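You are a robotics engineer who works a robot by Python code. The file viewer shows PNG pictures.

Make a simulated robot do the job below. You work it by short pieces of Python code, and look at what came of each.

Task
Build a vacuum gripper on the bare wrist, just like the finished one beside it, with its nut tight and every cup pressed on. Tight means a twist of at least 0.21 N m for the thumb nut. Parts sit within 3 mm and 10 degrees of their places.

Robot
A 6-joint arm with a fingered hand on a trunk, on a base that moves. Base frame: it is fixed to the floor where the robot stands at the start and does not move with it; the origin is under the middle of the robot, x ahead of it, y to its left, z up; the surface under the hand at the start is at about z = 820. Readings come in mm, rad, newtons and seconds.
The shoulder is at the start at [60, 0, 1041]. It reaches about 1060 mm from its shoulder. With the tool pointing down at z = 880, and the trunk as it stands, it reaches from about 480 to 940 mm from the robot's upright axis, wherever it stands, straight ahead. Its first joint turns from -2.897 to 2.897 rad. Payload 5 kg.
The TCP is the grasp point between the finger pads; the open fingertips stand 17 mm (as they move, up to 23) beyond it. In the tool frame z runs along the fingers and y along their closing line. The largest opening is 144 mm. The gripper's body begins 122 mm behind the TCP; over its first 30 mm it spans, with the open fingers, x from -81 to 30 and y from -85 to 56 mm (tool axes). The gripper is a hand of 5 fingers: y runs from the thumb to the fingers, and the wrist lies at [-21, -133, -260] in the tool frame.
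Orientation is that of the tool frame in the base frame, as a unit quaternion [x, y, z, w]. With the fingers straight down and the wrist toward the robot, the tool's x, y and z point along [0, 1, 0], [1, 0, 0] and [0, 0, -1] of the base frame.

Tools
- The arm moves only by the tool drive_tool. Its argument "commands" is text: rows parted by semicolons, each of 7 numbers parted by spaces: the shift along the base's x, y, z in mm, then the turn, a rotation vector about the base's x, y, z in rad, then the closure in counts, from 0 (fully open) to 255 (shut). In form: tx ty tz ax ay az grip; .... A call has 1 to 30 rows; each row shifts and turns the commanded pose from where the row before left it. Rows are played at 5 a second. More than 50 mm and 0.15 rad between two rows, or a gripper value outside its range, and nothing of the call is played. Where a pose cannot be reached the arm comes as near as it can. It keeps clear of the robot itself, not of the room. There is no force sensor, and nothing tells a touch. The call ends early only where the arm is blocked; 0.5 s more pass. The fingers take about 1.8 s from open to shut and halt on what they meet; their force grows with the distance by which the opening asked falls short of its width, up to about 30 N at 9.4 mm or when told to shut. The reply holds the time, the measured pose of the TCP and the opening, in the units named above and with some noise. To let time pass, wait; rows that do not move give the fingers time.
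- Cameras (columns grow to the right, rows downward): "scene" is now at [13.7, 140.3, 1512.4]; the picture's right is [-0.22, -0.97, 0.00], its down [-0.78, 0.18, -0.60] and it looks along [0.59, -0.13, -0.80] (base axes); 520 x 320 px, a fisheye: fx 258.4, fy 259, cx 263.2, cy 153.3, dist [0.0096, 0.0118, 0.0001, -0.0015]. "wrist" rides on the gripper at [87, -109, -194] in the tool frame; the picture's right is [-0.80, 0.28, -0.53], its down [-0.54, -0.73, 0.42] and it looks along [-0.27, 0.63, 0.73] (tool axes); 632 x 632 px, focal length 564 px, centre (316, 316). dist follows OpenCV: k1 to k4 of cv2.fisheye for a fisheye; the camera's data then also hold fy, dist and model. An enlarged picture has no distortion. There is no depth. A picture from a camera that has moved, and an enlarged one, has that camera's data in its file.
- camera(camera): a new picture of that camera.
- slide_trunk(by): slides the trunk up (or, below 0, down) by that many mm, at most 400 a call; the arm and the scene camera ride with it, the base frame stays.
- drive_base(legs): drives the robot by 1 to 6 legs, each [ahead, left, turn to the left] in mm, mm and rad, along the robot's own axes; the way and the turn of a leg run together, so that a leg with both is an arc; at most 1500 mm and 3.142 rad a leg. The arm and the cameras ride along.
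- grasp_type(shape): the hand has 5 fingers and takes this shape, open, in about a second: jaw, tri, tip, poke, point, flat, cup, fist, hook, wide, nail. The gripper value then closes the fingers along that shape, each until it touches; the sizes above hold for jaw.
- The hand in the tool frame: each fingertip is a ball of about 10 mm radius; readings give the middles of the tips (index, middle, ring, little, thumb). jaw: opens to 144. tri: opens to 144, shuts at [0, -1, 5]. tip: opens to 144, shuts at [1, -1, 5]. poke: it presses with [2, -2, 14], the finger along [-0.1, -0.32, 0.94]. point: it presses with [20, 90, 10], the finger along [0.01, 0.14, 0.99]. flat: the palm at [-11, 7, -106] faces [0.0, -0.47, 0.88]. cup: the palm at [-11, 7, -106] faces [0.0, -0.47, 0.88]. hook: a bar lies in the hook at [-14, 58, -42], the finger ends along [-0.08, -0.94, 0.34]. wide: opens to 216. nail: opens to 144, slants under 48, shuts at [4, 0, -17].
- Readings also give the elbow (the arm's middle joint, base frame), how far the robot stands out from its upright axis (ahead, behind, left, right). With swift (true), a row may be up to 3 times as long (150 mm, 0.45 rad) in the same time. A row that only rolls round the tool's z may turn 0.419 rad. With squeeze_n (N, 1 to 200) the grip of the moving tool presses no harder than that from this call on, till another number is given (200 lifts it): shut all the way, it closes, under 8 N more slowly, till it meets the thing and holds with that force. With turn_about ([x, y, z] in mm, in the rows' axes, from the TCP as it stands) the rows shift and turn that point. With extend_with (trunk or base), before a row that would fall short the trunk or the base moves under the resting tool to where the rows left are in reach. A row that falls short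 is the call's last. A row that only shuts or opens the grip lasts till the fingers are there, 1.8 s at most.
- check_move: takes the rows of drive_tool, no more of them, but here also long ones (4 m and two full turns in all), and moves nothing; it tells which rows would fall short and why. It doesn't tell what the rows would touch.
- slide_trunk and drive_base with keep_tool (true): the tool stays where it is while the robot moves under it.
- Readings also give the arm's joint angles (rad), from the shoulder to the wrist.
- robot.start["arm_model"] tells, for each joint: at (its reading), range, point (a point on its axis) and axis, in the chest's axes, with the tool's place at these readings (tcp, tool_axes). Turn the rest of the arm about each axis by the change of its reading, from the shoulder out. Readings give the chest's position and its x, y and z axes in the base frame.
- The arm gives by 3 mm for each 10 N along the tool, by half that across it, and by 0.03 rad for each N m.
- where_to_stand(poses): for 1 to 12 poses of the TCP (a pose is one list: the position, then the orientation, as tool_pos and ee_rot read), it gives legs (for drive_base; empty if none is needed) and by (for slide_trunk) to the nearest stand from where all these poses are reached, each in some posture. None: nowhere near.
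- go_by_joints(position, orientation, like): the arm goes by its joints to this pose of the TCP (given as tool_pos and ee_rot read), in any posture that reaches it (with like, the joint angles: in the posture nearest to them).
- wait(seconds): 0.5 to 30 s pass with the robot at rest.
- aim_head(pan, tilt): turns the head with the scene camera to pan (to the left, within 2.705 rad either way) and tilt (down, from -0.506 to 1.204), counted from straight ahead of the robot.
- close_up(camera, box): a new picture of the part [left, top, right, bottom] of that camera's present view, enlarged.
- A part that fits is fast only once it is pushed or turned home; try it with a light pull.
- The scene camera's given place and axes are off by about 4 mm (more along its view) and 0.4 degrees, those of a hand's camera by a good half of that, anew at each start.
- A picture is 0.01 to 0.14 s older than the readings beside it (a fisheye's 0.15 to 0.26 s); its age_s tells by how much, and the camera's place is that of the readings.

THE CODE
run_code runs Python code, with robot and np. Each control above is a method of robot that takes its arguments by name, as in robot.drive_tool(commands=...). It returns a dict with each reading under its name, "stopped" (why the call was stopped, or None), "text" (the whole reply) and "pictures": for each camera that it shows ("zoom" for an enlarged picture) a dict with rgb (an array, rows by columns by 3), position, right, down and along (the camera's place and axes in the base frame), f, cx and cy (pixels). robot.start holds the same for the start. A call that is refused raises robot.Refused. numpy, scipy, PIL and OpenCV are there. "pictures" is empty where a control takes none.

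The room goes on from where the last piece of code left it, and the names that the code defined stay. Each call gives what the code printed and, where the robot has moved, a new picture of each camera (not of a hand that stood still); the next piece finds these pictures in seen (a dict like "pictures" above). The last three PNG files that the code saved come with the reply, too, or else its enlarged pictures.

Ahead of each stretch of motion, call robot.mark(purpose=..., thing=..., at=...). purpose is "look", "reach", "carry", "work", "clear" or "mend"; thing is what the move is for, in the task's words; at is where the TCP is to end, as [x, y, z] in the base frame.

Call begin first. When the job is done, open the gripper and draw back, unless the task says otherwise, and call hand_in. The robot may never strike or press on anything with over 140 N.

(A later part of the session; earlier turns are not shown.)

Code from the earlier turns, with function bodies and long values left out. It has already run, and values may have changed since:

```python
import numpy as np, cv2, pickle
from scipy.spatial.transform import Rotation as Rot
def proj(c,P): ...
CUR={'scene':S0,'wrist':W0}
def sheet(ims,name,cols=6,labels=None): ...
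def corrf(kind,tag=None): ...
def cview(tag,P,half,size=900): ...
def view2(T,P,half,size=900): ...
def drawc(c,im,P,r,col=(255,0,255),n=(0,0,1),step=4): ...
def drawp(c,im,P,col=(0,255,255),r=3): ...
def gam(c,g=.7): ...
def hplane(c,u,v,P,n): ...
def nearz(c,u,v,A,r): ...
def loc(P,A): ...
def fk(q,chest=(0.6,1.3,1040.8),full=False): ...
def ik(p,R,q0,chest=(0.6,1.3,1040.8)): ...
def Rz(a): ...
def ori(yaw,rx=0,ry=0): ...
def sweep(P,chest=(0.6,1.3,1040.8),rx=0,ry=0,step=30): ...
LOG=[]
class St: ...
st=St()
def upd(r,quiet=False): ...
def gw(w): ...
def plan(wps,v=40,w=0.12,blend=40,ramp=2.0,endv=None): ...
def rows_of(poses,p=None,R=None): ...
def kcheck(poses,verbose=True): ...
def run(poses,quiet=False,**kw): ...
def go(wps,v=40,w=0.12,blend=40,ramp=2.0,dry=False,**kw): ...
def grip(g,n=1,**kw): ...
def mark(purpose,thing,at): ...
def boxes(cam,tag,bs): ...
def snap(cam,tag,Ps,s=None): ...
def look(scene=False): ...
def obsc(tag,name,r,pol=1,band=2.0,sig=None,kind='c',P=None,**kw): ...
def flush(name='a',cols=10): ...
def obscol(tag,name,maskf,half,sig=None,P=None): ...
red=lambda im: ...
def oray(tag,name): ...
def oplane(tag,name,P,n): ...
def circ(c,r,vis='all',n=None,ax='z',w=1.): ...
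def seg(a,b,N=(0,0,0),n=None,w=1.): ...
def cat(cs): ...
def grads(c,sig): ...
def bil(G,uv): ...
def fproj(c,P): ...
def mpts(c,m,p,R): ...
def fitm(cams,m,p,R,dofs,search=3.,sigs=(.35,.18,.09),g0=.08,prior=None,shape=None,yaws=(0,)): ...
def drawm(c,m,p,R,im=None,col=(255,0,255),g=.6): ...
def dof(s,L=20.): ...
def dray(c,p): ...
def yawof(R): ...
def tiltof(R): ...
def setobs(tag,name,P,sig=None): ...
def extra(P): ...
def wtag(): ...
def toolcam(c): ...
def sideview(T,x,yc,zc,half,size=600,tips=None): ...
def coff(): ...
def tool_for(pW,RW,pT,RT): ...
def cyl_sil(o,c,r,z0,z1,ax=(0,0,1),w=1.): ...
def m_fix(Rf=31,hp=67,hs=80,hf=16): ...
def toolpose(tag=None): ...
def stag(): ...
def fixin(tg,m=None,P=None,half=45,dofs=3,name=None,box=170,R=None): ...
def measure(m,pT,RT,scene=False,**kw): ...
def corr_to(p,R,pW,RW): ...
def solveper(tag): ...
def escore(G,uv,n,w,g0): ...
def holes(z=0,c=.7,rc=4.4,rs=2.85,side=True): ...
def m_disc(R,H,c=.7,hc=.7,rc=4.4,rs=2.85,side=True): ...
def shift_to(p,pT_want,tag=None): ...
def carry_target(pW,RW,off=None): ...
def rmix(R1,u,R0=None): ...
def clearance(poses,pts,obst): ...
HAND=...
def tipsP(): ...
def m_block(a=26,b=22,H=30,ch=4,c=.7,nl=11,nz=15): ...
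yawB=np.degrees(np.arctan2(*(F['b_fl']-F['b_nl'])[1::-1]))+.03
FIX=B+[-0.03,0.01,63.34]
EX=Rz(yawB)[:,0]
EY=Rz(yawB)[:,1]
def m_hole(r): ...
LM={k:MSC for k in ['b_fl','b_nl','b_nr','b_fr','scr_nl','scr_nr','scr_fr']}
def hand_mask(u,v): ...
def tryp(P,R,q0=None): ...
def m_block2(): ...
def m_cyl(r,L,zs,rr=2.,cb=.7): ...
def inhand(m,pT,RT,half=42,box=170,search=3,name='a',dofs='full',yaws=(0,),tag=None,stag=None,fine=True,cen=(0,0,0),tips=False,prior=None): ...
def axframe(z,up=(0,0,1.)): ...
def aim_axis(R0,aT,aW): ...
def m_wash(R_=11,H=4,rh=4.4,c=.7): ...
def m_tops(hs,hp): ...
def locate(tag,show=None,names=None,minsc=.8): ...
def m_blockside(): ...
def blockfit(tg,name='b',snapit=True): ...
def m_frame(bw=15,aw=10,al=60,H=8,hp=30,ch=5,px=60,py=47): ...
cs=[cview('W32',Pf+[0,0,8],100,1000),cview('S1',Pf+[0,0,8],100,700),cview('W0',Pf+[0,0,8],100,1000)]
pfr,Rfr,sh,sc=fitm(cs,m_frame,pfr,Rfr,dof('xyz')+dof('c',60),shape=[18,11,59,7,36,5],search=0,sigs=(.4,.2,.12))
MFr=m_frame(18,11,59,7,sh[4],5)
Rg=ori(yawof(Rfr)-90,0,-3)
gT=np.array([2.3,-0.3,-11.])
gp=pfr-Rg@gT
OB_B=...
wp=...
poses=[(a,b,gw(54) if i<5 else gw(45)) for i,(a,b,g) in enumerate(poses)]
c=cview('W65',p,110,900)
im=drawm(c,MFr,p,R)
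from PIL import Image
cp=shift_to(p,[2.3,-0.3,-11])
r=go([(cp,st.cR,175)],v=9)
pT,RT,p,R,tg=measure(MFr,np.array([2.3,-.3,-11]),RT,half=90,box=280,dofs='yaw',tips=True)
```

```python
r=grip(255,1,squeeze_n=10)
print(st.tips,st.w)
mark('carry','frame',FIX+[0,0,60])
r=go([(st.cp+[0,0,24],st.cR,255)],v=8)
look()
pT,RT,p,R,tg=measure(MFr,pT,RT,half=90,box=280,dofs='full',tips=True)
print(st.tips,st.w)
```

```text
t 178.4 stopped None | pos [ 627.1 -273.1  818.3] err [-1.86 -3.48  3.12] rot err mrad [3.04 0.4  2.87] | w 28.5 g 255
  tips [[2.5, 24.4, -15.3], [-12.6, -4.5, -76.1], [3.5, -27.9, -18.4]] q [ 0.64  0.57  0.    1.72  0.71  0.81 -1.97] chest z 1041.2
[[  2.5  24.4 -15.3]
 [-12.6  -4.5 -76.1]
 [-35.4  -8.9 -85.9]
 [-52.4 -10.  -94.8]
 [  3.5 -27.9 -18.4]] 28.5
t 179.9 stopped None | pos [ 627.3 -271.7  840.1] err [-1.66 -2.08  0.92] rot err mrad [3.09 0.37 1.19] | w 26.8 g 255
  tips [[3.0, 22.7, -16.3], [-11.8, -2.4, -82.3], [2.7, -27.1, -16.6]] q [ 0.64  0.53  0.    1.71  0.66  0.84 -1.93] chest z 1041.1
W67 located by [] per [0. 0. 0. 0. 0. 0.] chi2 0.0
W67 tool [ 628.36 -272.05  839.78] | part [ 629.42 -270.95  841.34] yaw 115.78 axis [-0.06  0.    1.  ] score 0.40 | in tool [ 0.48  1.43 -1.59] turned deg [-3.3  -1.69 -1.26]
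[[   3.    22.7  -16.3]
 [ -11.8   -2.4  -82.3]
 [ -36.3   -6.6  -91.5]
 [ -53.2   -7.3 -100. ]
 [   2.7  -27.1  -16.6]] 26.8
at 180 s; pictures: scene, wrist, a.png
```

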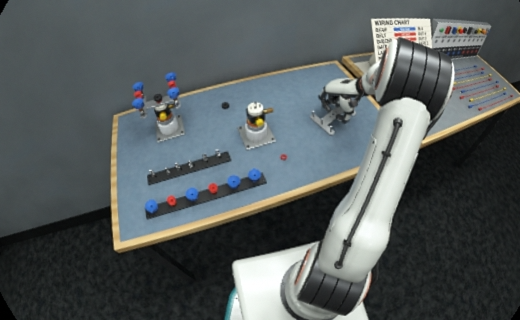

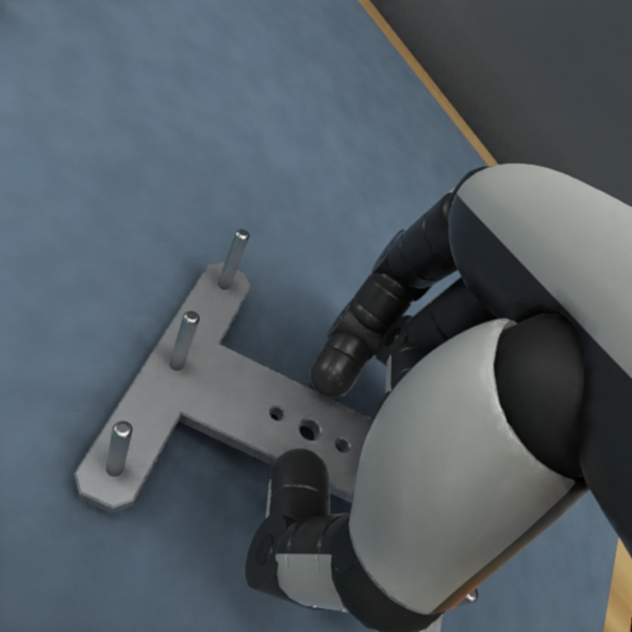

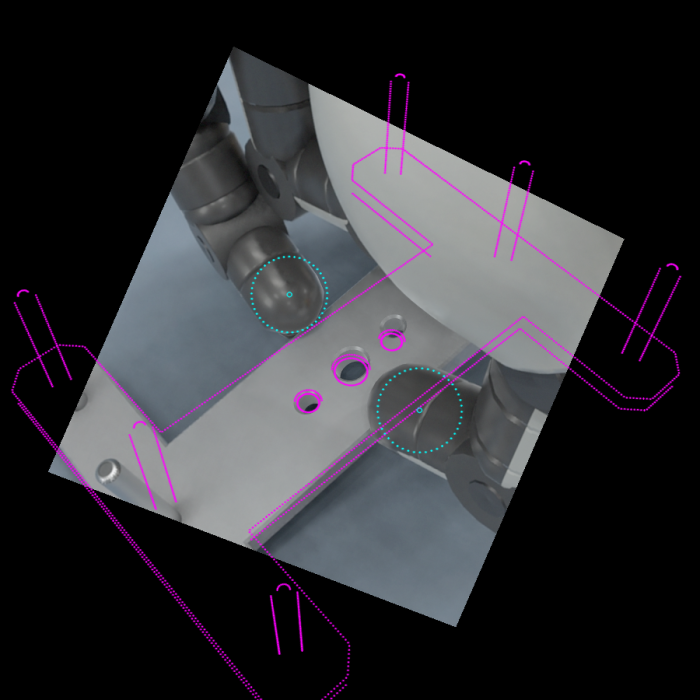

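```python
from scipy.optimize import least_squares
def pnp(c,pts,uv,p0,R0):
    pts=np.array(pts,float); uv=np.array(uv,float)
    def res(x):
        Rr=Rot.from_rotvec(x[3:]).as_matrix()@R0
        return (proj(c,x[:3]+pts@Rr.T)-uv).ravel()
    s=least_squares(res,np.r_[p0,0,0,0],x_scale=[1,1,1,.02,.02,.02]); return s.x[:3],Rot.from_rotvec(s.x[3:]).as_matrix()@R0,s.fun
cw=corrf('W')(CUR['wrist'])
R0=Rz(114.4)
print(R0, proj(cw,p+np.array([[60,0,0],[60,47,0],[60,-47,0],[-60,-47,37],[-60,47,37]])@R0.T))
p1,R1,fun=pnp(cw,[[0,0,0],[15,0,0],[-15,0,0],[60,0,0],[60,0,37],[60,-47,0],[60,-47,37],[60,47,0],[60,47,37],[-60,47,37]],[[310,429],[276,413],[343,444],[177,364],[191,316],[225,284],[241,235],[115,469],[122,429],[474,595]],p,R0)
print(p1,R1,fun)
tp,tR=toolpose(); 
pT,RT,p,R,tg=measure(MFr,tR.T@(p1-tp),tR.T@R1,half=110,box=400,dofs='full',tips=True)
print([(p+R@np.array([x,y,-8]))[2] for x in(-71,71) for y in(-59,59)])
look(True); sg=stag(); snap('scene',sg,[p],90); cs=cview(sg,p,120,800); sheet([drawm(cs,MFr,p,R)],'b')
```

```text
[[-0.41 -0.91  0.  ]
 [ 0.91 -0.41  0.  ]
 [ 0.    0.    1.  ]] [[187.89 353.79]
 [128.57 460.45]
 [233.19 272.33]
 [482.53 389.35]
 [456.4  602.42]]
[ 625.86 -269.96  848.84] [[-0.38 -0.92 -0.12]
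 [ 0.88 -0.4   0.26]
 [-0.29 -0.01  0.96]] [ 0.39  0.4   1.43  0.6   0.03  1.05 -0.38  1.28  0.17 -0.05 -0.7   0.98  2.03 -3.17 -0.27  0.52 -0.79  0.44 -1.3  -1.65]
W68 located by [] per [0. 0. 0. 0. 0. 0.] chi2 0.0
W68 tool [ 628.36 -272.05  839.78] | part [ 625.92 -269.94  848.71] yaw 113.38 axis [-0.1   0.25  0.96] score 0.77 | in tool [ 2.48 -1.34 -9.07] turned deg [ 0.93  1.04 -0.02]
[np.float64(859.7819053255408), np.float64(860.3059581420248), np.float64(821.6995919993011), np.float64(822.2236448157851)]
at 180 s; pictures: a.png, b.png
```

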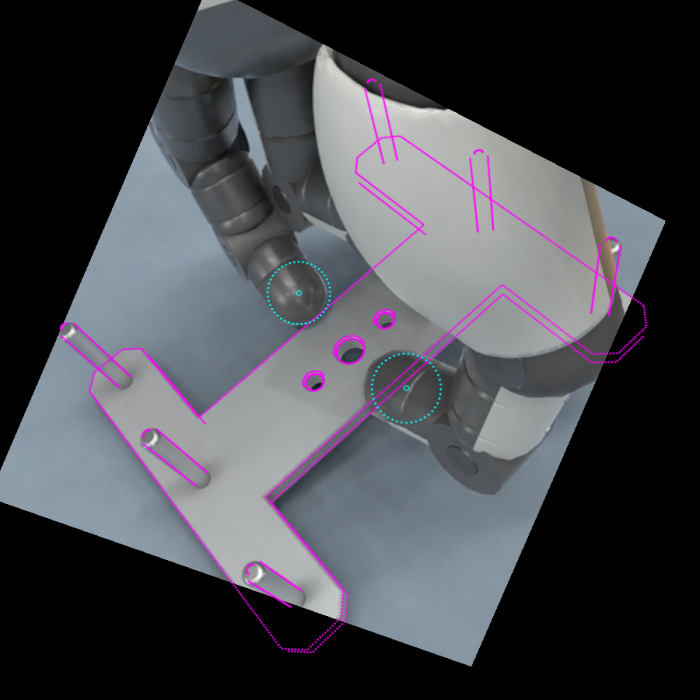

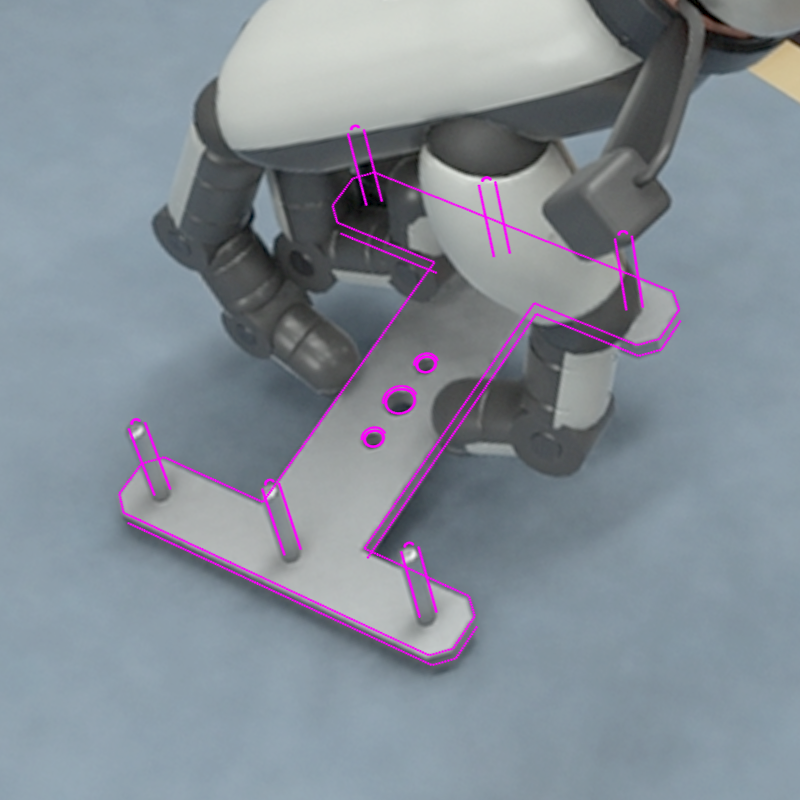

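```python
PF=np.array([627.0,-269.5,828.4])
for psi in(113.5,-66.5):
    poses=plan([(st.cp+[0,0,25],None,None),(PF+[0,0,65],ori(psi),10),(PF+[0,0,33],None,None),(FIX+[0,0,140],ori(psi-16.2),None),(FIX+[0,0,100],None,None)])
    kcheck(poses)
    print(ik(PF+[0,0,33],ori(psi),ik(PF+[0,0,33],ori((psi+24)/2),st.q)[0]))
# tips at wide openings from the log
for L in LOG:
    if L['grip_width']>100: print(L['t'],L['grip_width'],L['g'],np.array(L['fingertips'])[[0,1,4]].tolist())
```

```text
rows 26 min joint margin -0.47 max dq 0.19 unreached 0 end q [ 0.17  0.48  0.    1.4   0.05  1.8  -2.55]
(array([ 0.54,  1.12,  0.  ,  0.64, -0.57,  2.46, -3.45]), np.True_, np.float64(-0.443249360487981))
rows 27 min joint margin 0.63 max dq 0.45 unreached 0 end q [-0.3   0.31  0.    1.65 -1.14  1.64  1.45]
(array([ 0.31,  0.41,  0.  ,  1.85, -1.08,  0.73,  1.34]), np.True_, np.float64(0.7165957792138948))
0.0 143.5 0 [[8.8, 81.1, 5.5], [-15.6, 82.2, 5.9], [-0.7, -82.7, 3.4]]
0.9 143.2 0 [[12.7, 81.0, 5.4], [-11.6, 82.4, 6.4], [-0.7, -82.7, 3.4]]
3.0 108.5 60 [[11.6, 64.7, 6.0], [-13.2, 64.1, 5.9], [0.3, -62.8, 5.5]]
23.4 136.7 0 [[-0.3, 80.6, 3.4], [-11.3, -5.0, -61.8], [0.0, -83.3, 3.0]]
63.3 133.1 0 [[12.3, 81.0, 5.3], [-13.1, 72.7, 5.7], [1.0, -82.4, 2.8]]
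85.9 137.3 0 [[0.3, 80.9, 4.8], [-12.7, -5.0, -61.9], [-1.5, -82.2, 3.0]]
103.0 137.2 0 [[-0.6, 77.6, 5.9], [-11.9, -5.9, -67.8], [-0.5, -80.6, 2.8]]
at 180 s; pictures: none, as the robot has not moved
```

```python
mark('mend','frame',PF+[0,0,33])
r=go([(st.cp+[0,0,-21.3],None,255)],v=8)
r=grip(172,1)
print(st.w)
if st.w<38: r=grip(172,2)
print(st.w)
look()
pT,RT,p,R,tg=measure(MFr,np.array([1.5,-1,-9.5]),toolpose()[1].T@Rz(113.5),half=110,box=400,dofs='full',tips=True)
```

```text
t 181.3 stopped None | pos [ 626.5 -271.   819.1] err [-2.46 -1.38  1.22] rot err mrad [ 3.66 -2.32  4.03] | w 25.9 g 255
  tips [[3.0, 22.8, -15.2], [-11.8, -2.4, -82.3], [3.4, -25.5, -17.1]] q [ 0.64  0.56  0.    1.72  0.71  0.81 -1.97] chest z 1041.2
t 183.0 stopped None | pos [ 627.4 -271.5  819. ] err [-1.56 -1.88  1.12] rot err mrad [ 4.75 -0.64  4.  ] | w 43.9 g 172
  tips [[2.7, 32.8, -16.0], [-12.2, -4.5, -68.3], [2.3, -35.3, -17.8]] q [ 0.64  0.56  0.    1.72  0.7   0.81 -1.97] chest z 1041.2
43.9
43.9
W69 located by [] per [0. 0. 0. 0. 0. 0.] chi2 0.0
W69 tool [ 627.62 -271.46  818.5 ] | part [ 625.26 -269.42  828.72] yaw 113.95 axis [-0.    0.01  1.  ] score 0.79 | in tool [  2.31  -1.32 -10.35] turned deg [-0.11 -0.37 -0.44]
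at 183 s; pictures: scene, wrist, a.png
```

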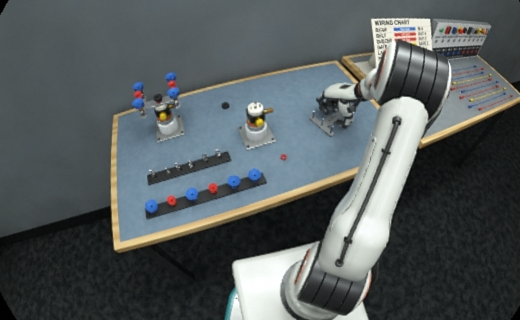

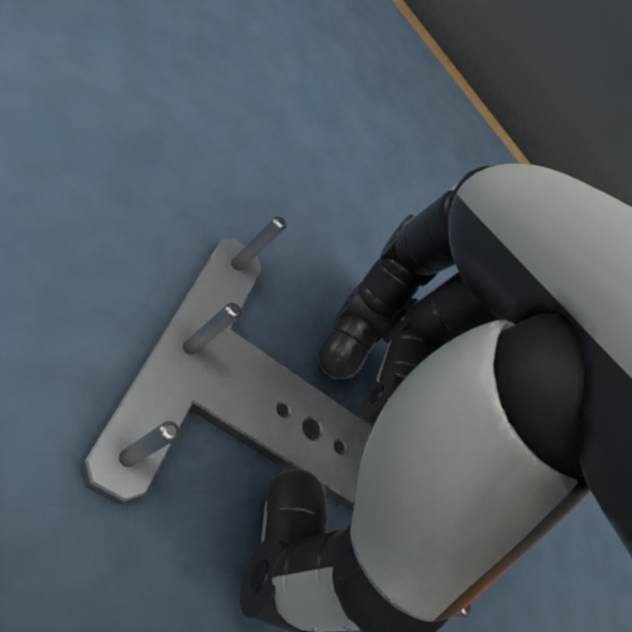

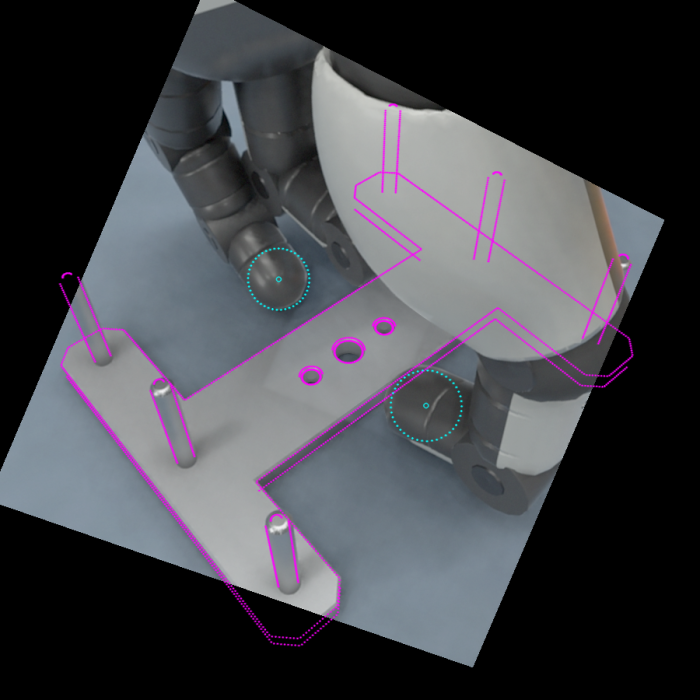

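```python
PF=p.copy(); RF=Rz(yawof(R)); psi=yawof(R)-180
wps=[(st.cp+[0,0,58],None,172),(PF+[1.5,1.5,72],ori(psi+45),40),(PF+[1.5,1.5,72],ori(psi+8),0),(PF+[1.5,1.5,42],ori(psi),0)]
poses=plan(wps,v=25,w=.15,blend=15)
posts=[(*(PF+RF@np.array([x,y,0]))[:2],2.5,866) for x in(-60,60) for y in(-47,0,47)]
for pp,RR,g in poses:
    w=144*(1-g/255); zt=np.interp(w,[50,68],[-16,4]); 
    print(pp,g,clearance([(pp,RR,g)],[(0,w/2+10,zt,14),(0,-w/2-10,zt,14)]+HAND[9:],posts)[0])
kcheck(poses)
```

```text
[ 628.96 -269.62  823.73] 172 15.0
[ 628.96 -269.62  841.29] 172 28.5
[ 628.96 -269.62  864.5 ] 172 45.5
[ 628.75 -269.46  878.08] 160 45.6
[ 628.37 -269.16  882.58] 136 35.3
[ 627.98 -268.86  886.98] 113 29.4
[ 627.59 -268.56  891.37] 90 23.7
[ 627.25 -268.3   895.12] 66 18.0
[ 627.01 -268.11  897.91] 43 15.0
[ 626.84 -267.99  899.75] 32 15.8
[ 626.76 -267.93  900.63] 24 17.3
[ 626.76 -267.92  900.72] 15 21.2
[ 626.76 -267.92  900.72] 6 24.3
[ 626.76 -267.92  892.95] 0 17.0
[ 626.76 -267.92  876.57] 0 6.2
[ 626.76 -267.92  870.72] 0 4.8
rows 16 min joint margin 0.65 max dq 0.48 unreached 0 end q [ 0.3   0.39  0.    1.85 -1.06  0.74  1.31]
at 183 s; pictures: none, as the robot has not moved
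```

```python
r=run(poses)
look()
tp,tR=toolpose()
pT,RT,p,R,tg=measure(MFr,tR.T@(PF-tp),tR.T@RF,half=110,box=440,dofs='yaw',tips=True)
print(st.tips, np.degrees(Rot.from_matrix(RT@(ori(0).T@Rz(180)).T).as_rotvec()))
```

```text
t 186.8 stopped None | pos [ 625.  -268.8  872.7] err [-1.76 -0.88  1.98] rot err mrad [-0.    0.    1.13] | w 138.4 g 0
  tips [[0.9, 80.7, 3.2], [-12.2, -4.5, -68.3], [-0.2, -82.2, 2.9]] q [ 0.31  0.38  0.    1.85 -1.05  0.73  1.3 ] chest z 1041.2
W70 located by [] per [0. 0. 0. 0. 0. 0.] chi2 0.0
W70 tool [ 625.22 -268.35  872.9 ] | part [ 625.58 -269.24  828.41] yaw 114.09 axis [ 0. -0.  1.] score 1.14 | in tool [ 0.03  1.05 44.48] turned deg [-0.   -0.   -0.14]
[[  0.9  80.7   3.2]
 [-12.2  -4.5 -68.3]
 [-36.5 -10.5 -77.2]
 [-51.4 -11.6 -87. ]
 [ -0.2 -82.2   2.9]] [-0.11  0.07 -0.08]
at 187 s; pictures: scene, wrist, a.png
```

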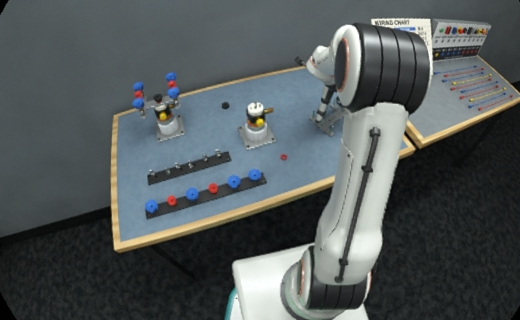

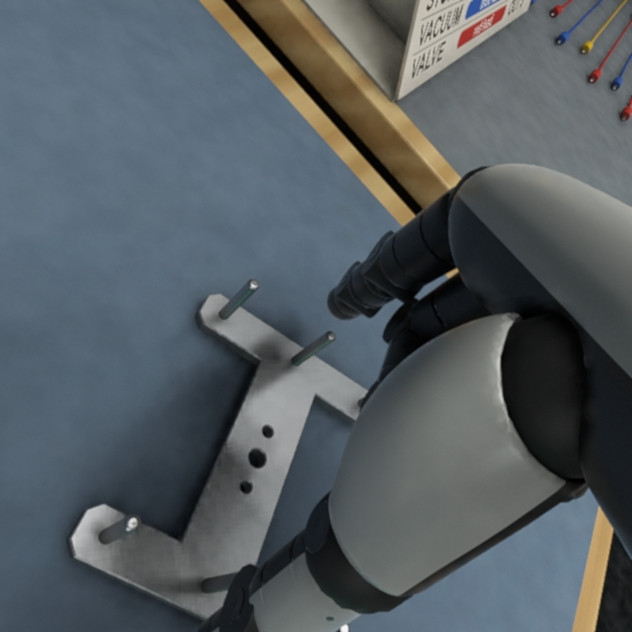

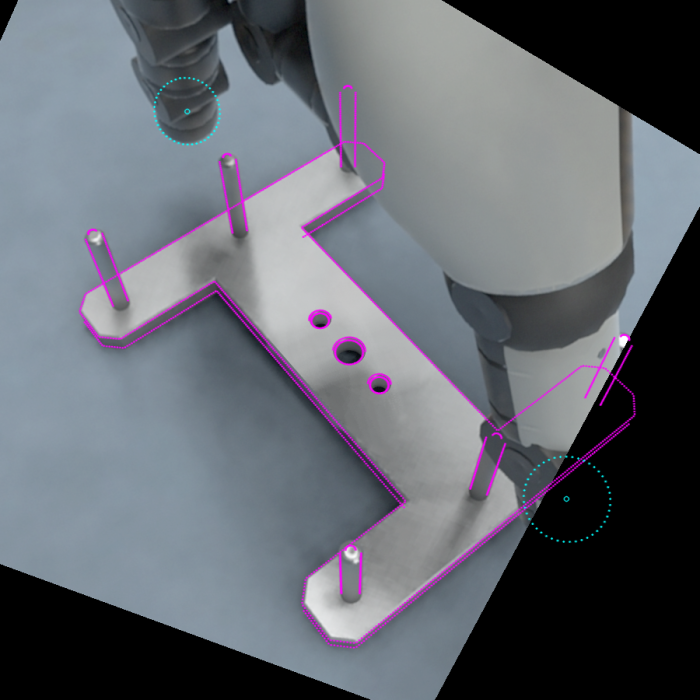

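```python
tp,tR=toolpose()
look(True); sg=stag(); snap('scene',sg,[tp],80); cs=cview(sg,tp,130,800)
im=drawm(cs,MFr,p,R)
for t in st.tips[[0,4]]:
    for dz in range(0,60,10): drawp(cs,im,tp+tR@(t-[0,0,dz]))
tg2=wtag(); Pi=tp+tR@st.tips[0]; snap('wrist',tg2,[Pi+[0,0,15]],160); c=cview(tg2,Pi+[0,0,15],45,800); im2=drawm(c,MFr,p,R)
for dz in range(0,60,10): drawp(c,im2,tp+tR@(st.tips[0]-[0,0,dz]))
sheet([im,im2],'a')
```

```text
at 187 s; pictures: a.png
```

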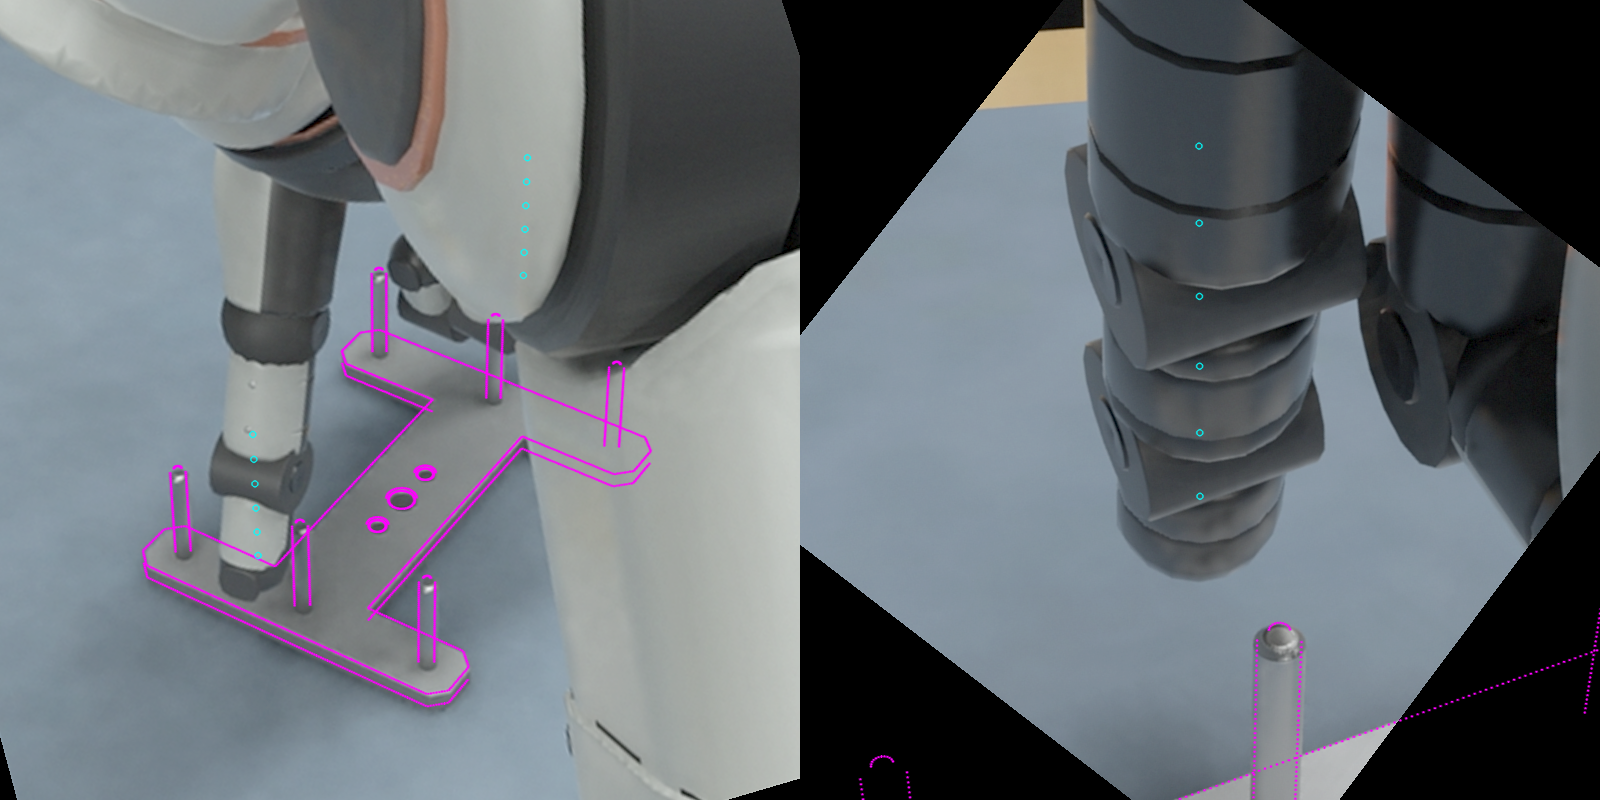

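```python
cp=shift_to(p,[0.4,-0.3,29.5]); print(cp-st.cp)
r=go([(cp,st.cR,0)],v=9)
r=grip(255,1,squeeze_n=6)
print(st.tips)
look()
pT,RT,p,R,tg=measure(MFr,np.array([.4,-.3,29.5]),RT,half=110,box=440,dofs='full',tips=True)
```

```text
[  0.18  -1.36 -14.98]
t 188.1 stopped None | pos [ 625.4 -269.6  857.6] err [-1.54 -0.32  1.86] rot err mrad [1.54 2.37 3.09] | w 138.4 g 0
  tips [[0.9, 80.7, 3.2], [-12.2, -4.5, -68.3], [-0.2, -82.2, 2.9]] q [ 0.31  0.4   0.    1.86 -1.08  0.71  1.34] chest z 1041.2
t 189.2 stopped None | pos [ 625.3 -269.3  857.4] err [-1.64 -0.02  1.66] rot err mrad [-0.    0.    3.09] | w 126.8 g 255
  tips [[0.2, 71.4, 6.1], [-11.2, -5.5, -71.3], [0.5, -72.6, 4.6]] q [ 0.31  0.4   0.    1.86 -1.08  0.71  1.35] chest z 1041.2
[[  0.2  71.4   6.1]
 [-11.2  -5.5 -71.3]
 [-34.7 -10.3 -81.9]
 [-51.7 -12.2 -90.1]
 [  0.5 -72.6   4.6]]
W72 located by [] per [0. 0. 0. 0. 0. 0.] chi2 0.0
W72 tool [ 625.69 -268.65  858.6 ] | part [ 625.87 -268.43  829.22] yaw 113.99 axis [0.01 0.   1.  ] score 1.05 | in tool [ 0.31 -0.07 29.38] turned deg [ 0.04 -0.3   0.28]
at 189 s; pictures: scene, wrist, a.png
```

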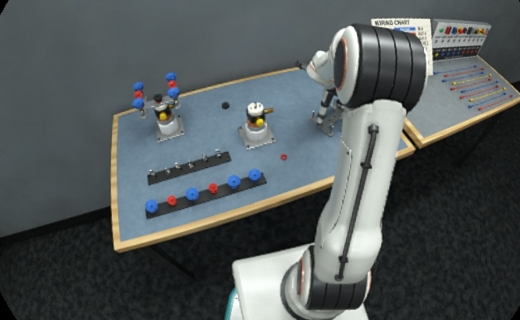

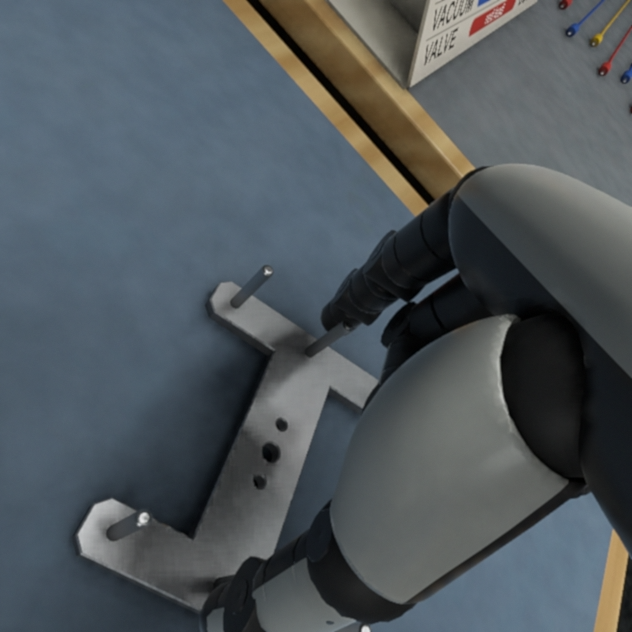

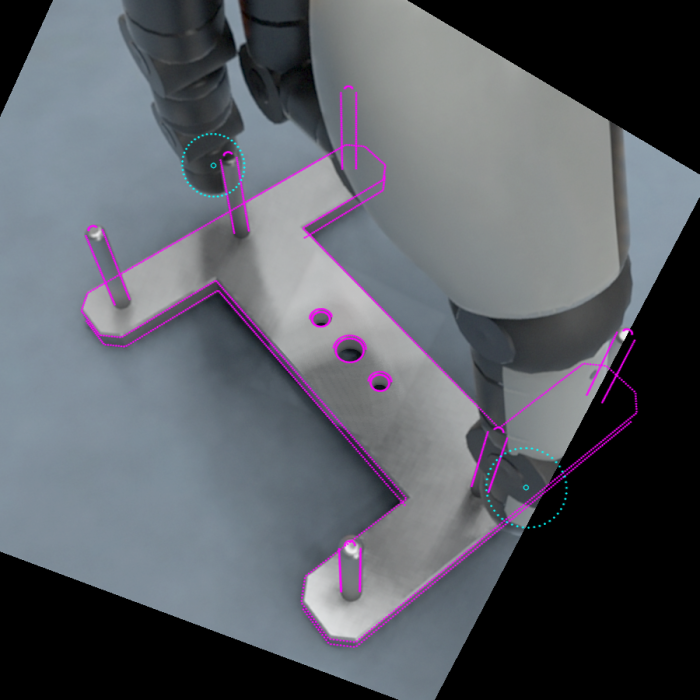

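```python
mark('carry','frame',FIX+[0,0,98])
r=go([(st.cp+[0,0,24],None,255)],v=8)
look()
pT,RT,p,R,tg=measure(MFr,pT,RT,half=110,box=440,dofs='full',tips=True)
print(st.tips)
```

```text
t 190.7 stopped None | pos [ 625.8 -270.9  880.5] err [-1.14 -1.62  0.76] rot err mrad [-0.42  1.96  3.09] | w 123.1 g 255
  tips [[0.2, 70.6, 6.7], [-11.7, -3.5, -83.0], [0.0, -71.2, 4.1]] q [ 0.31  0.37  0.    1.85 -1.04  0.75  1.26] chest z 1041.1
W73 located by [] per [0. 0. 0. 0. 0. 0.] chi2 0.0
W73 tool [ 624.91 -271.02  881.78] | part [ 625.34 -271.04  852.49] yaw 113.79 axis [0. 0. 1.] score 0.95 | in tool [ 0.44  0.22 29.29] turned deg [-0.    0.27  0.04]
[[   0.2   70.6    6.7]
 [ -11.7   -3.5  -83. ]
 [ -36.    -6.4  -93.3]
 [ -52.5   -8.4 -101.1]
 [   0.   -71.2    4.1]]
at 191 s; pictures: scene, wrist, a.png
```

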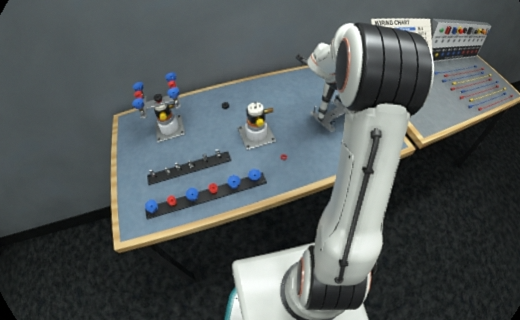

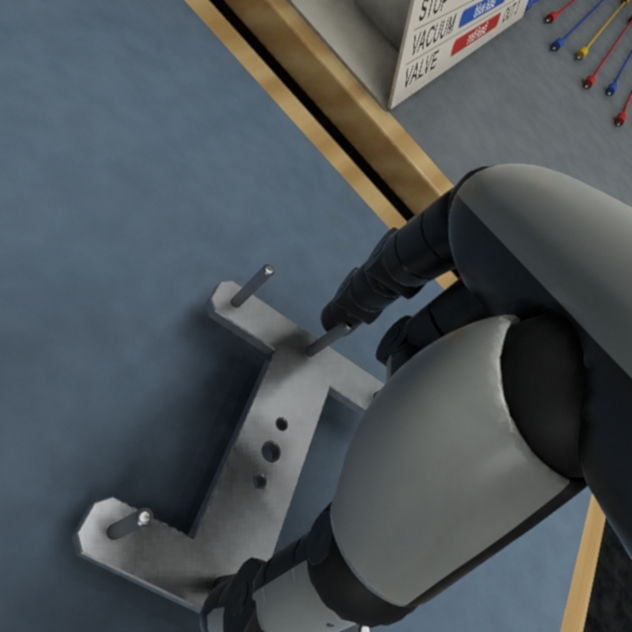

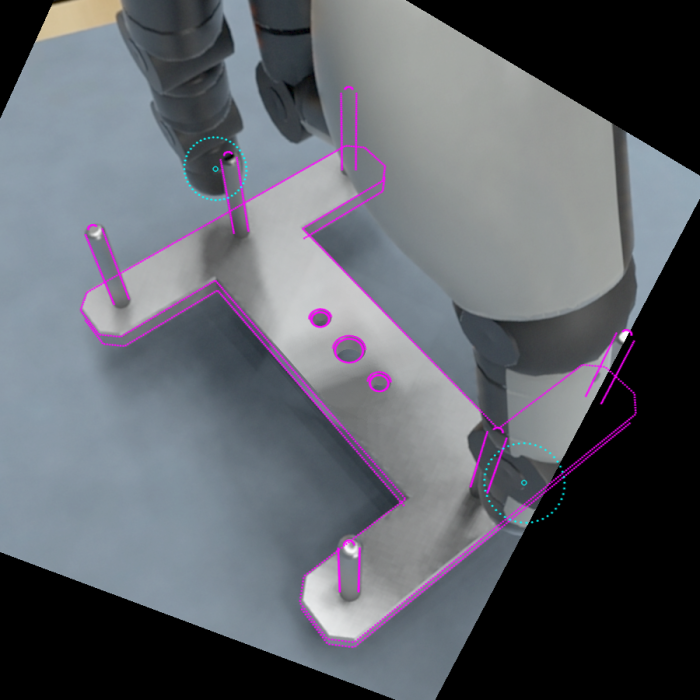

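```python
RW=Rz(yawB+90); pW=FIX+[0,0,99.5]
cp,cR=carry_target(pW,RW,off=np.array([1.2,0.5,-1.5]))
wps=[(st.cp+[0,25,100],rmix(cR,.2),255),(cp+[0,-110,18],rmix(cR,.8),255),(cp+[0,0,12],cR,255),(cp,cR,255)]
poses=plan(wps,v=[28,32,30,10],w=.1,blend=[45,45,10],ramp=2.5)
for pp,RR,g in poses: print(pp+RR@pT-FIX)
kcheck(poses)
r=run(poses)
look()
pT,RT,p,R,tg=measure(MFr,pT,RT,half=110,box=440,dofs='full',tips=True,show='b')
print(p-FIX)
```

```text
[  13.47 -297.27  -34.8 ]
[  13.47 -293.35  -19.08]
[  13.47 -287.13    5.82]
[  13.41 -279.99   31.6 ]
[  12.75 -266.53   52.83]
[  11.35 -245.33   68.49]
[   9.28 -217.26   79.2 ]
[   7.12 -188.13   89.15]
[   4.95 -159.     99.09]
[   3.   -129.89  107.91]
[   1.76 -100.86  112.88]
[  1.27 -71.91 113.9 ]
[  1.27 -43.02 112.38]
[  1.26 -14.12 110.8 ]
[  1.26   0.5  105.72]
[ 1.26  0.5  99.93]
[ 1.26  0.5  98.  ]
rows 17 min joint margin 0.72 max dq 0.09 unreached 0 end q [-0.3   0.29  0.    1.6  -1.16  1.7   1.38]
t 195.0 stopped None | pos [ 612.1   28.7 1020.6] err [-2.63 -1.21  2.82] rot err mrad [ 0.6   3.41 -0.12] | w 125.2 g 255
  tips [[0.8, 70.5, 5.3], [-11.7, -3.5, -83.0], [0.0, -71.2, 4.1]] q [-0.3   0.28  0.    1.61 -1.16  1.7   1.37] chest z 1041.0
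W74 located by ['b_fl', 'b_fr'] per [-0.77  0.83 -0.65 -1.8  -1.68 -0.07] chi2 8.4
W74 tool [ 612.86   29.92 1019.74] | part [612.82  29.61 988.89] yaw 98.06 axis [-0.01 -0.    1.  ] score 0.98 | in tool [ 0.05  0.43 30.85] turned deg [-0.02  0.54 -0.77]
[-1.15  0.33 98.4 ]
at 195 s; pictures: scene, wrist, b.png, a.png
```

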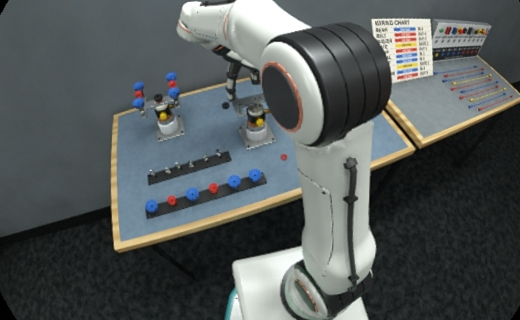

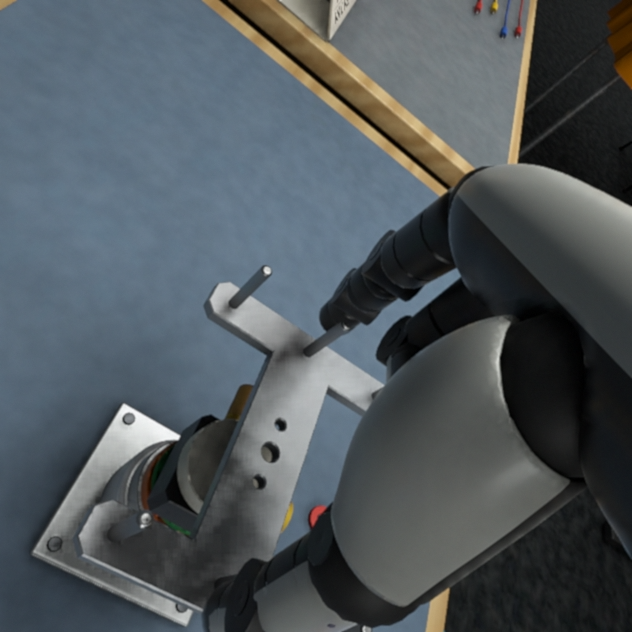

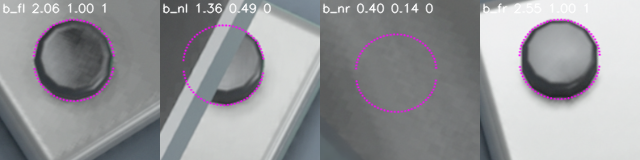

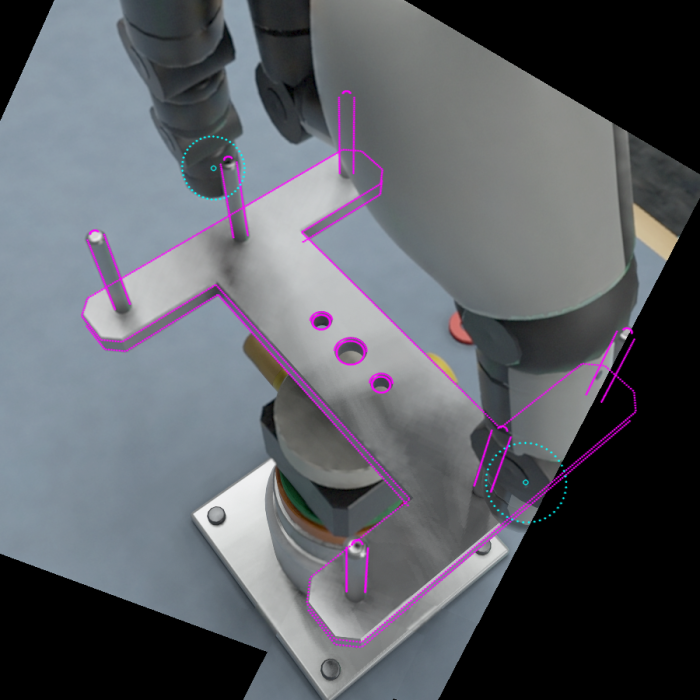

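```python
cp,cR=corr_to(p,R,FIX+[0,0,93.3],RW); print(cp-st.cp)
r=go([(cp,cR,255)],v=4,ramp=1)
look()
pT,RT,p,R,tg=measure(MFr,pT,RT,half=110,box=440,dofs='full',tips=True,show='b')
print(p-FIX)
c=cview(tg,p,30,900); im=drawm(c,MFr,p,R); drawc(c,im,FIX+[0,0,83.2],4,(0,255,255)); drawc(c,im,FIX+[0,0,61],25,(0,255,255)); sheet([im],'c')
```

```text
[ 1.32 -0.23 -5.1 ]
t 196.0 stopped None | pos [ 613.7   27.1 1014.3] err [-2.35 -2.58  1.62] rot err mrad [ 3.6  -0.19  3.16] | w 124.1 g 255
  tips [[0.2, 71.3, 6.5], [-11.7, -3.5, -83.0], [0.0, -71.2, 4.1]] q [-0.29  0.29  0.    1.61 -1.16  1.7   1.38] chest z 1041.0
W75 located by ['b_fl', 'b_fr'] per [-0.54  0.45  0.42 -0.7  -1.01 -0.41] chi2 4.0
W75 tool [ 613.77   28.93 1014.94] | part [613.9   28.63 983.68] yaw 97.19 axis [-0.02  0.    1.  ] score 0.99 | in tool [ 0.18  0.35 31.26] turned deg [-0.35  0.66  0.35]
[-0.07 -0.65 93.18]
at 196 s; pictures: scene, wrist, b.png, a.png, c.png
```

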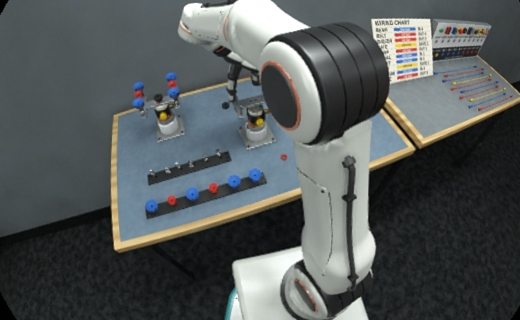

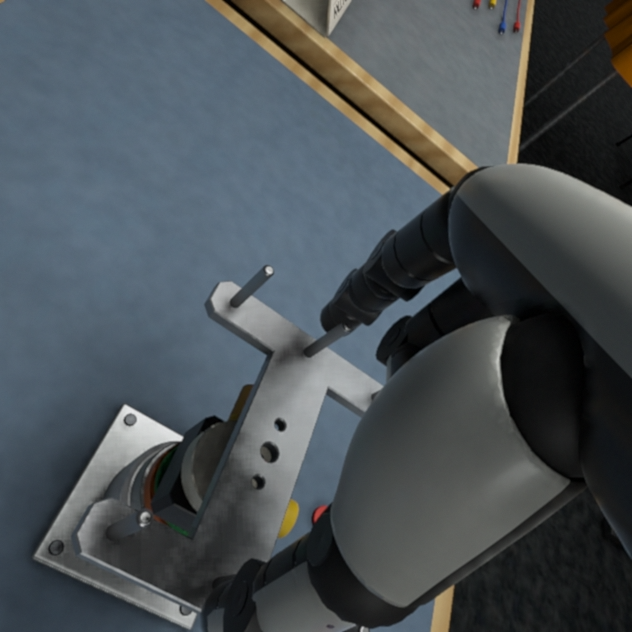

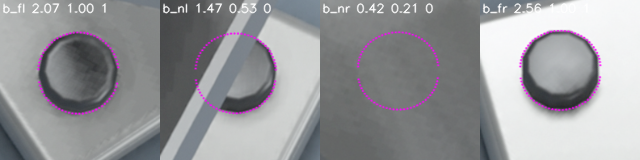

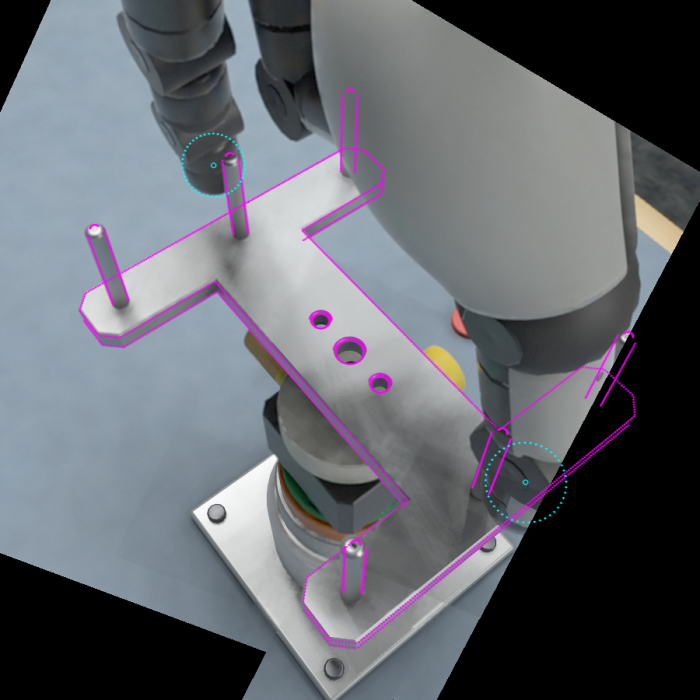

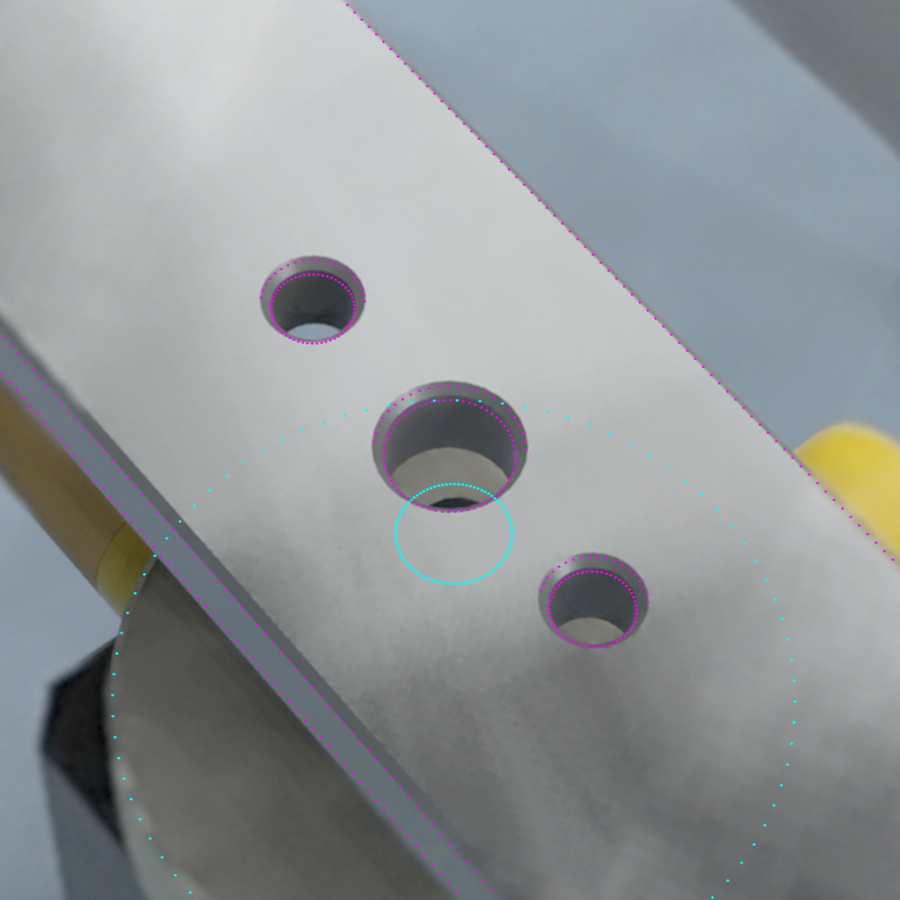

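```python
cp=st.cp+[0,0.5,-12.5]
r=go([(cp,st.cR,255)],v=4,ramp=1)
look()
pT,RT,p,R,tg=measure(MFr,pT,RT,half=110,box=440,dofs='full',tips=True)
print(p-FIX)
```

```text
t 197.4 stopped None | pos [ 615.4   26.7 1000.9] err [-0.65 -3.48  0.72] rot err mrad [ 3.6  -0.19  3.16] | w 123.6 g 255
  tips [[0.0, 69.1, 6.0], [-11.7, -3.5, -83.0], [0.2, -72.7, 3.9]] q [-0.29  0.3   0.    1.62 -1.15  1.67  1.41] chest z 1041.0
W76 located by ['b_fl', 'b_fr'] per [-0.6   0.38 -0.67 -1.01 -1.15  0.4 ] chi2 4.4
W76 tool [ 615.51   28.16 1001.59] | part [614.28  28.4  971.35] yaw 96.76 axis [ 0.03 -0.    1.  ] score 1.02 | in tool [-1.07 -0.29 30.25] turned deg [ 0.68 -2.93  0.46]
[ 0.32 -0.88 80.86]
at 197 s; pictures: scene, wrist, a.png
```

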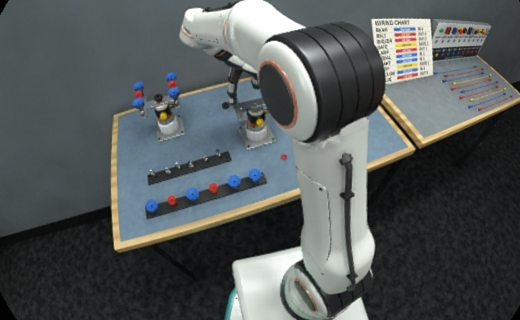

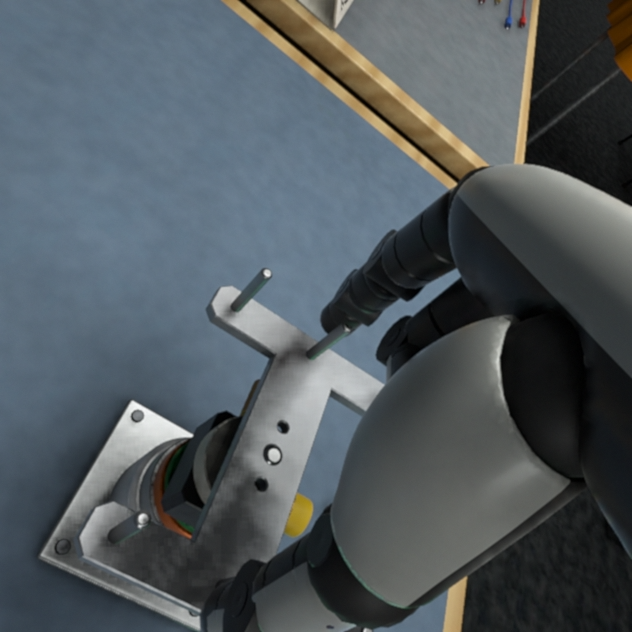

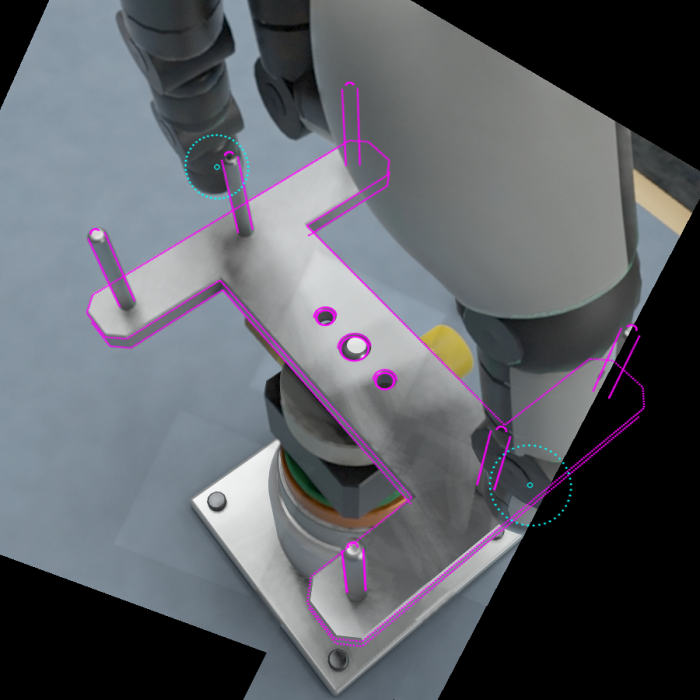

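```python
cp=st.cp+[-1.1,1.0,-12.8]
r=go([(st.cp+[-1.0,0.9,-3],Rz(.3)@st.cR,255),(cp,None,255)],v=4,ramp=1,blend=2)
look()
pT,RT,p,R,tg=measure(MFr,pT,RT,half=110,box=440,dofs='full',tips=True)
print(p-FIX)
```

```text
t 198.7 stopped None | pos [612.4  28.4 989.1] err [-2.55 -2.78  1.72] rot err mrad [ 1.73 -2.3  -2.07] | w 123.5 g 255
  tips [[0.2, 70.3, 6.0], [-11.7, -3.5, -83.0], [1.1, -72.4, 4.2]] q [-0.3   0.3   0.    1.65 -1.14  1.64  1.45] chest z 1041.1
W77 located by ['b_fr'] per [-0.69  1.34 -0.44 -2.48 -1.44 -0.53] chi2 12.0
W77 tool [612.77  29.39 989.46] | part [613.35  28.78 958.83] yaw 97.06 axis [-0.02  0.    1.  ] score 0.99 | in tool [ 0.55  0.75 30.63] turned deg [-0.74  2.93 -0.27]
[-0.61 -0.5  68.33]
at 199 s; pictures: scene, wrist, a.png
```

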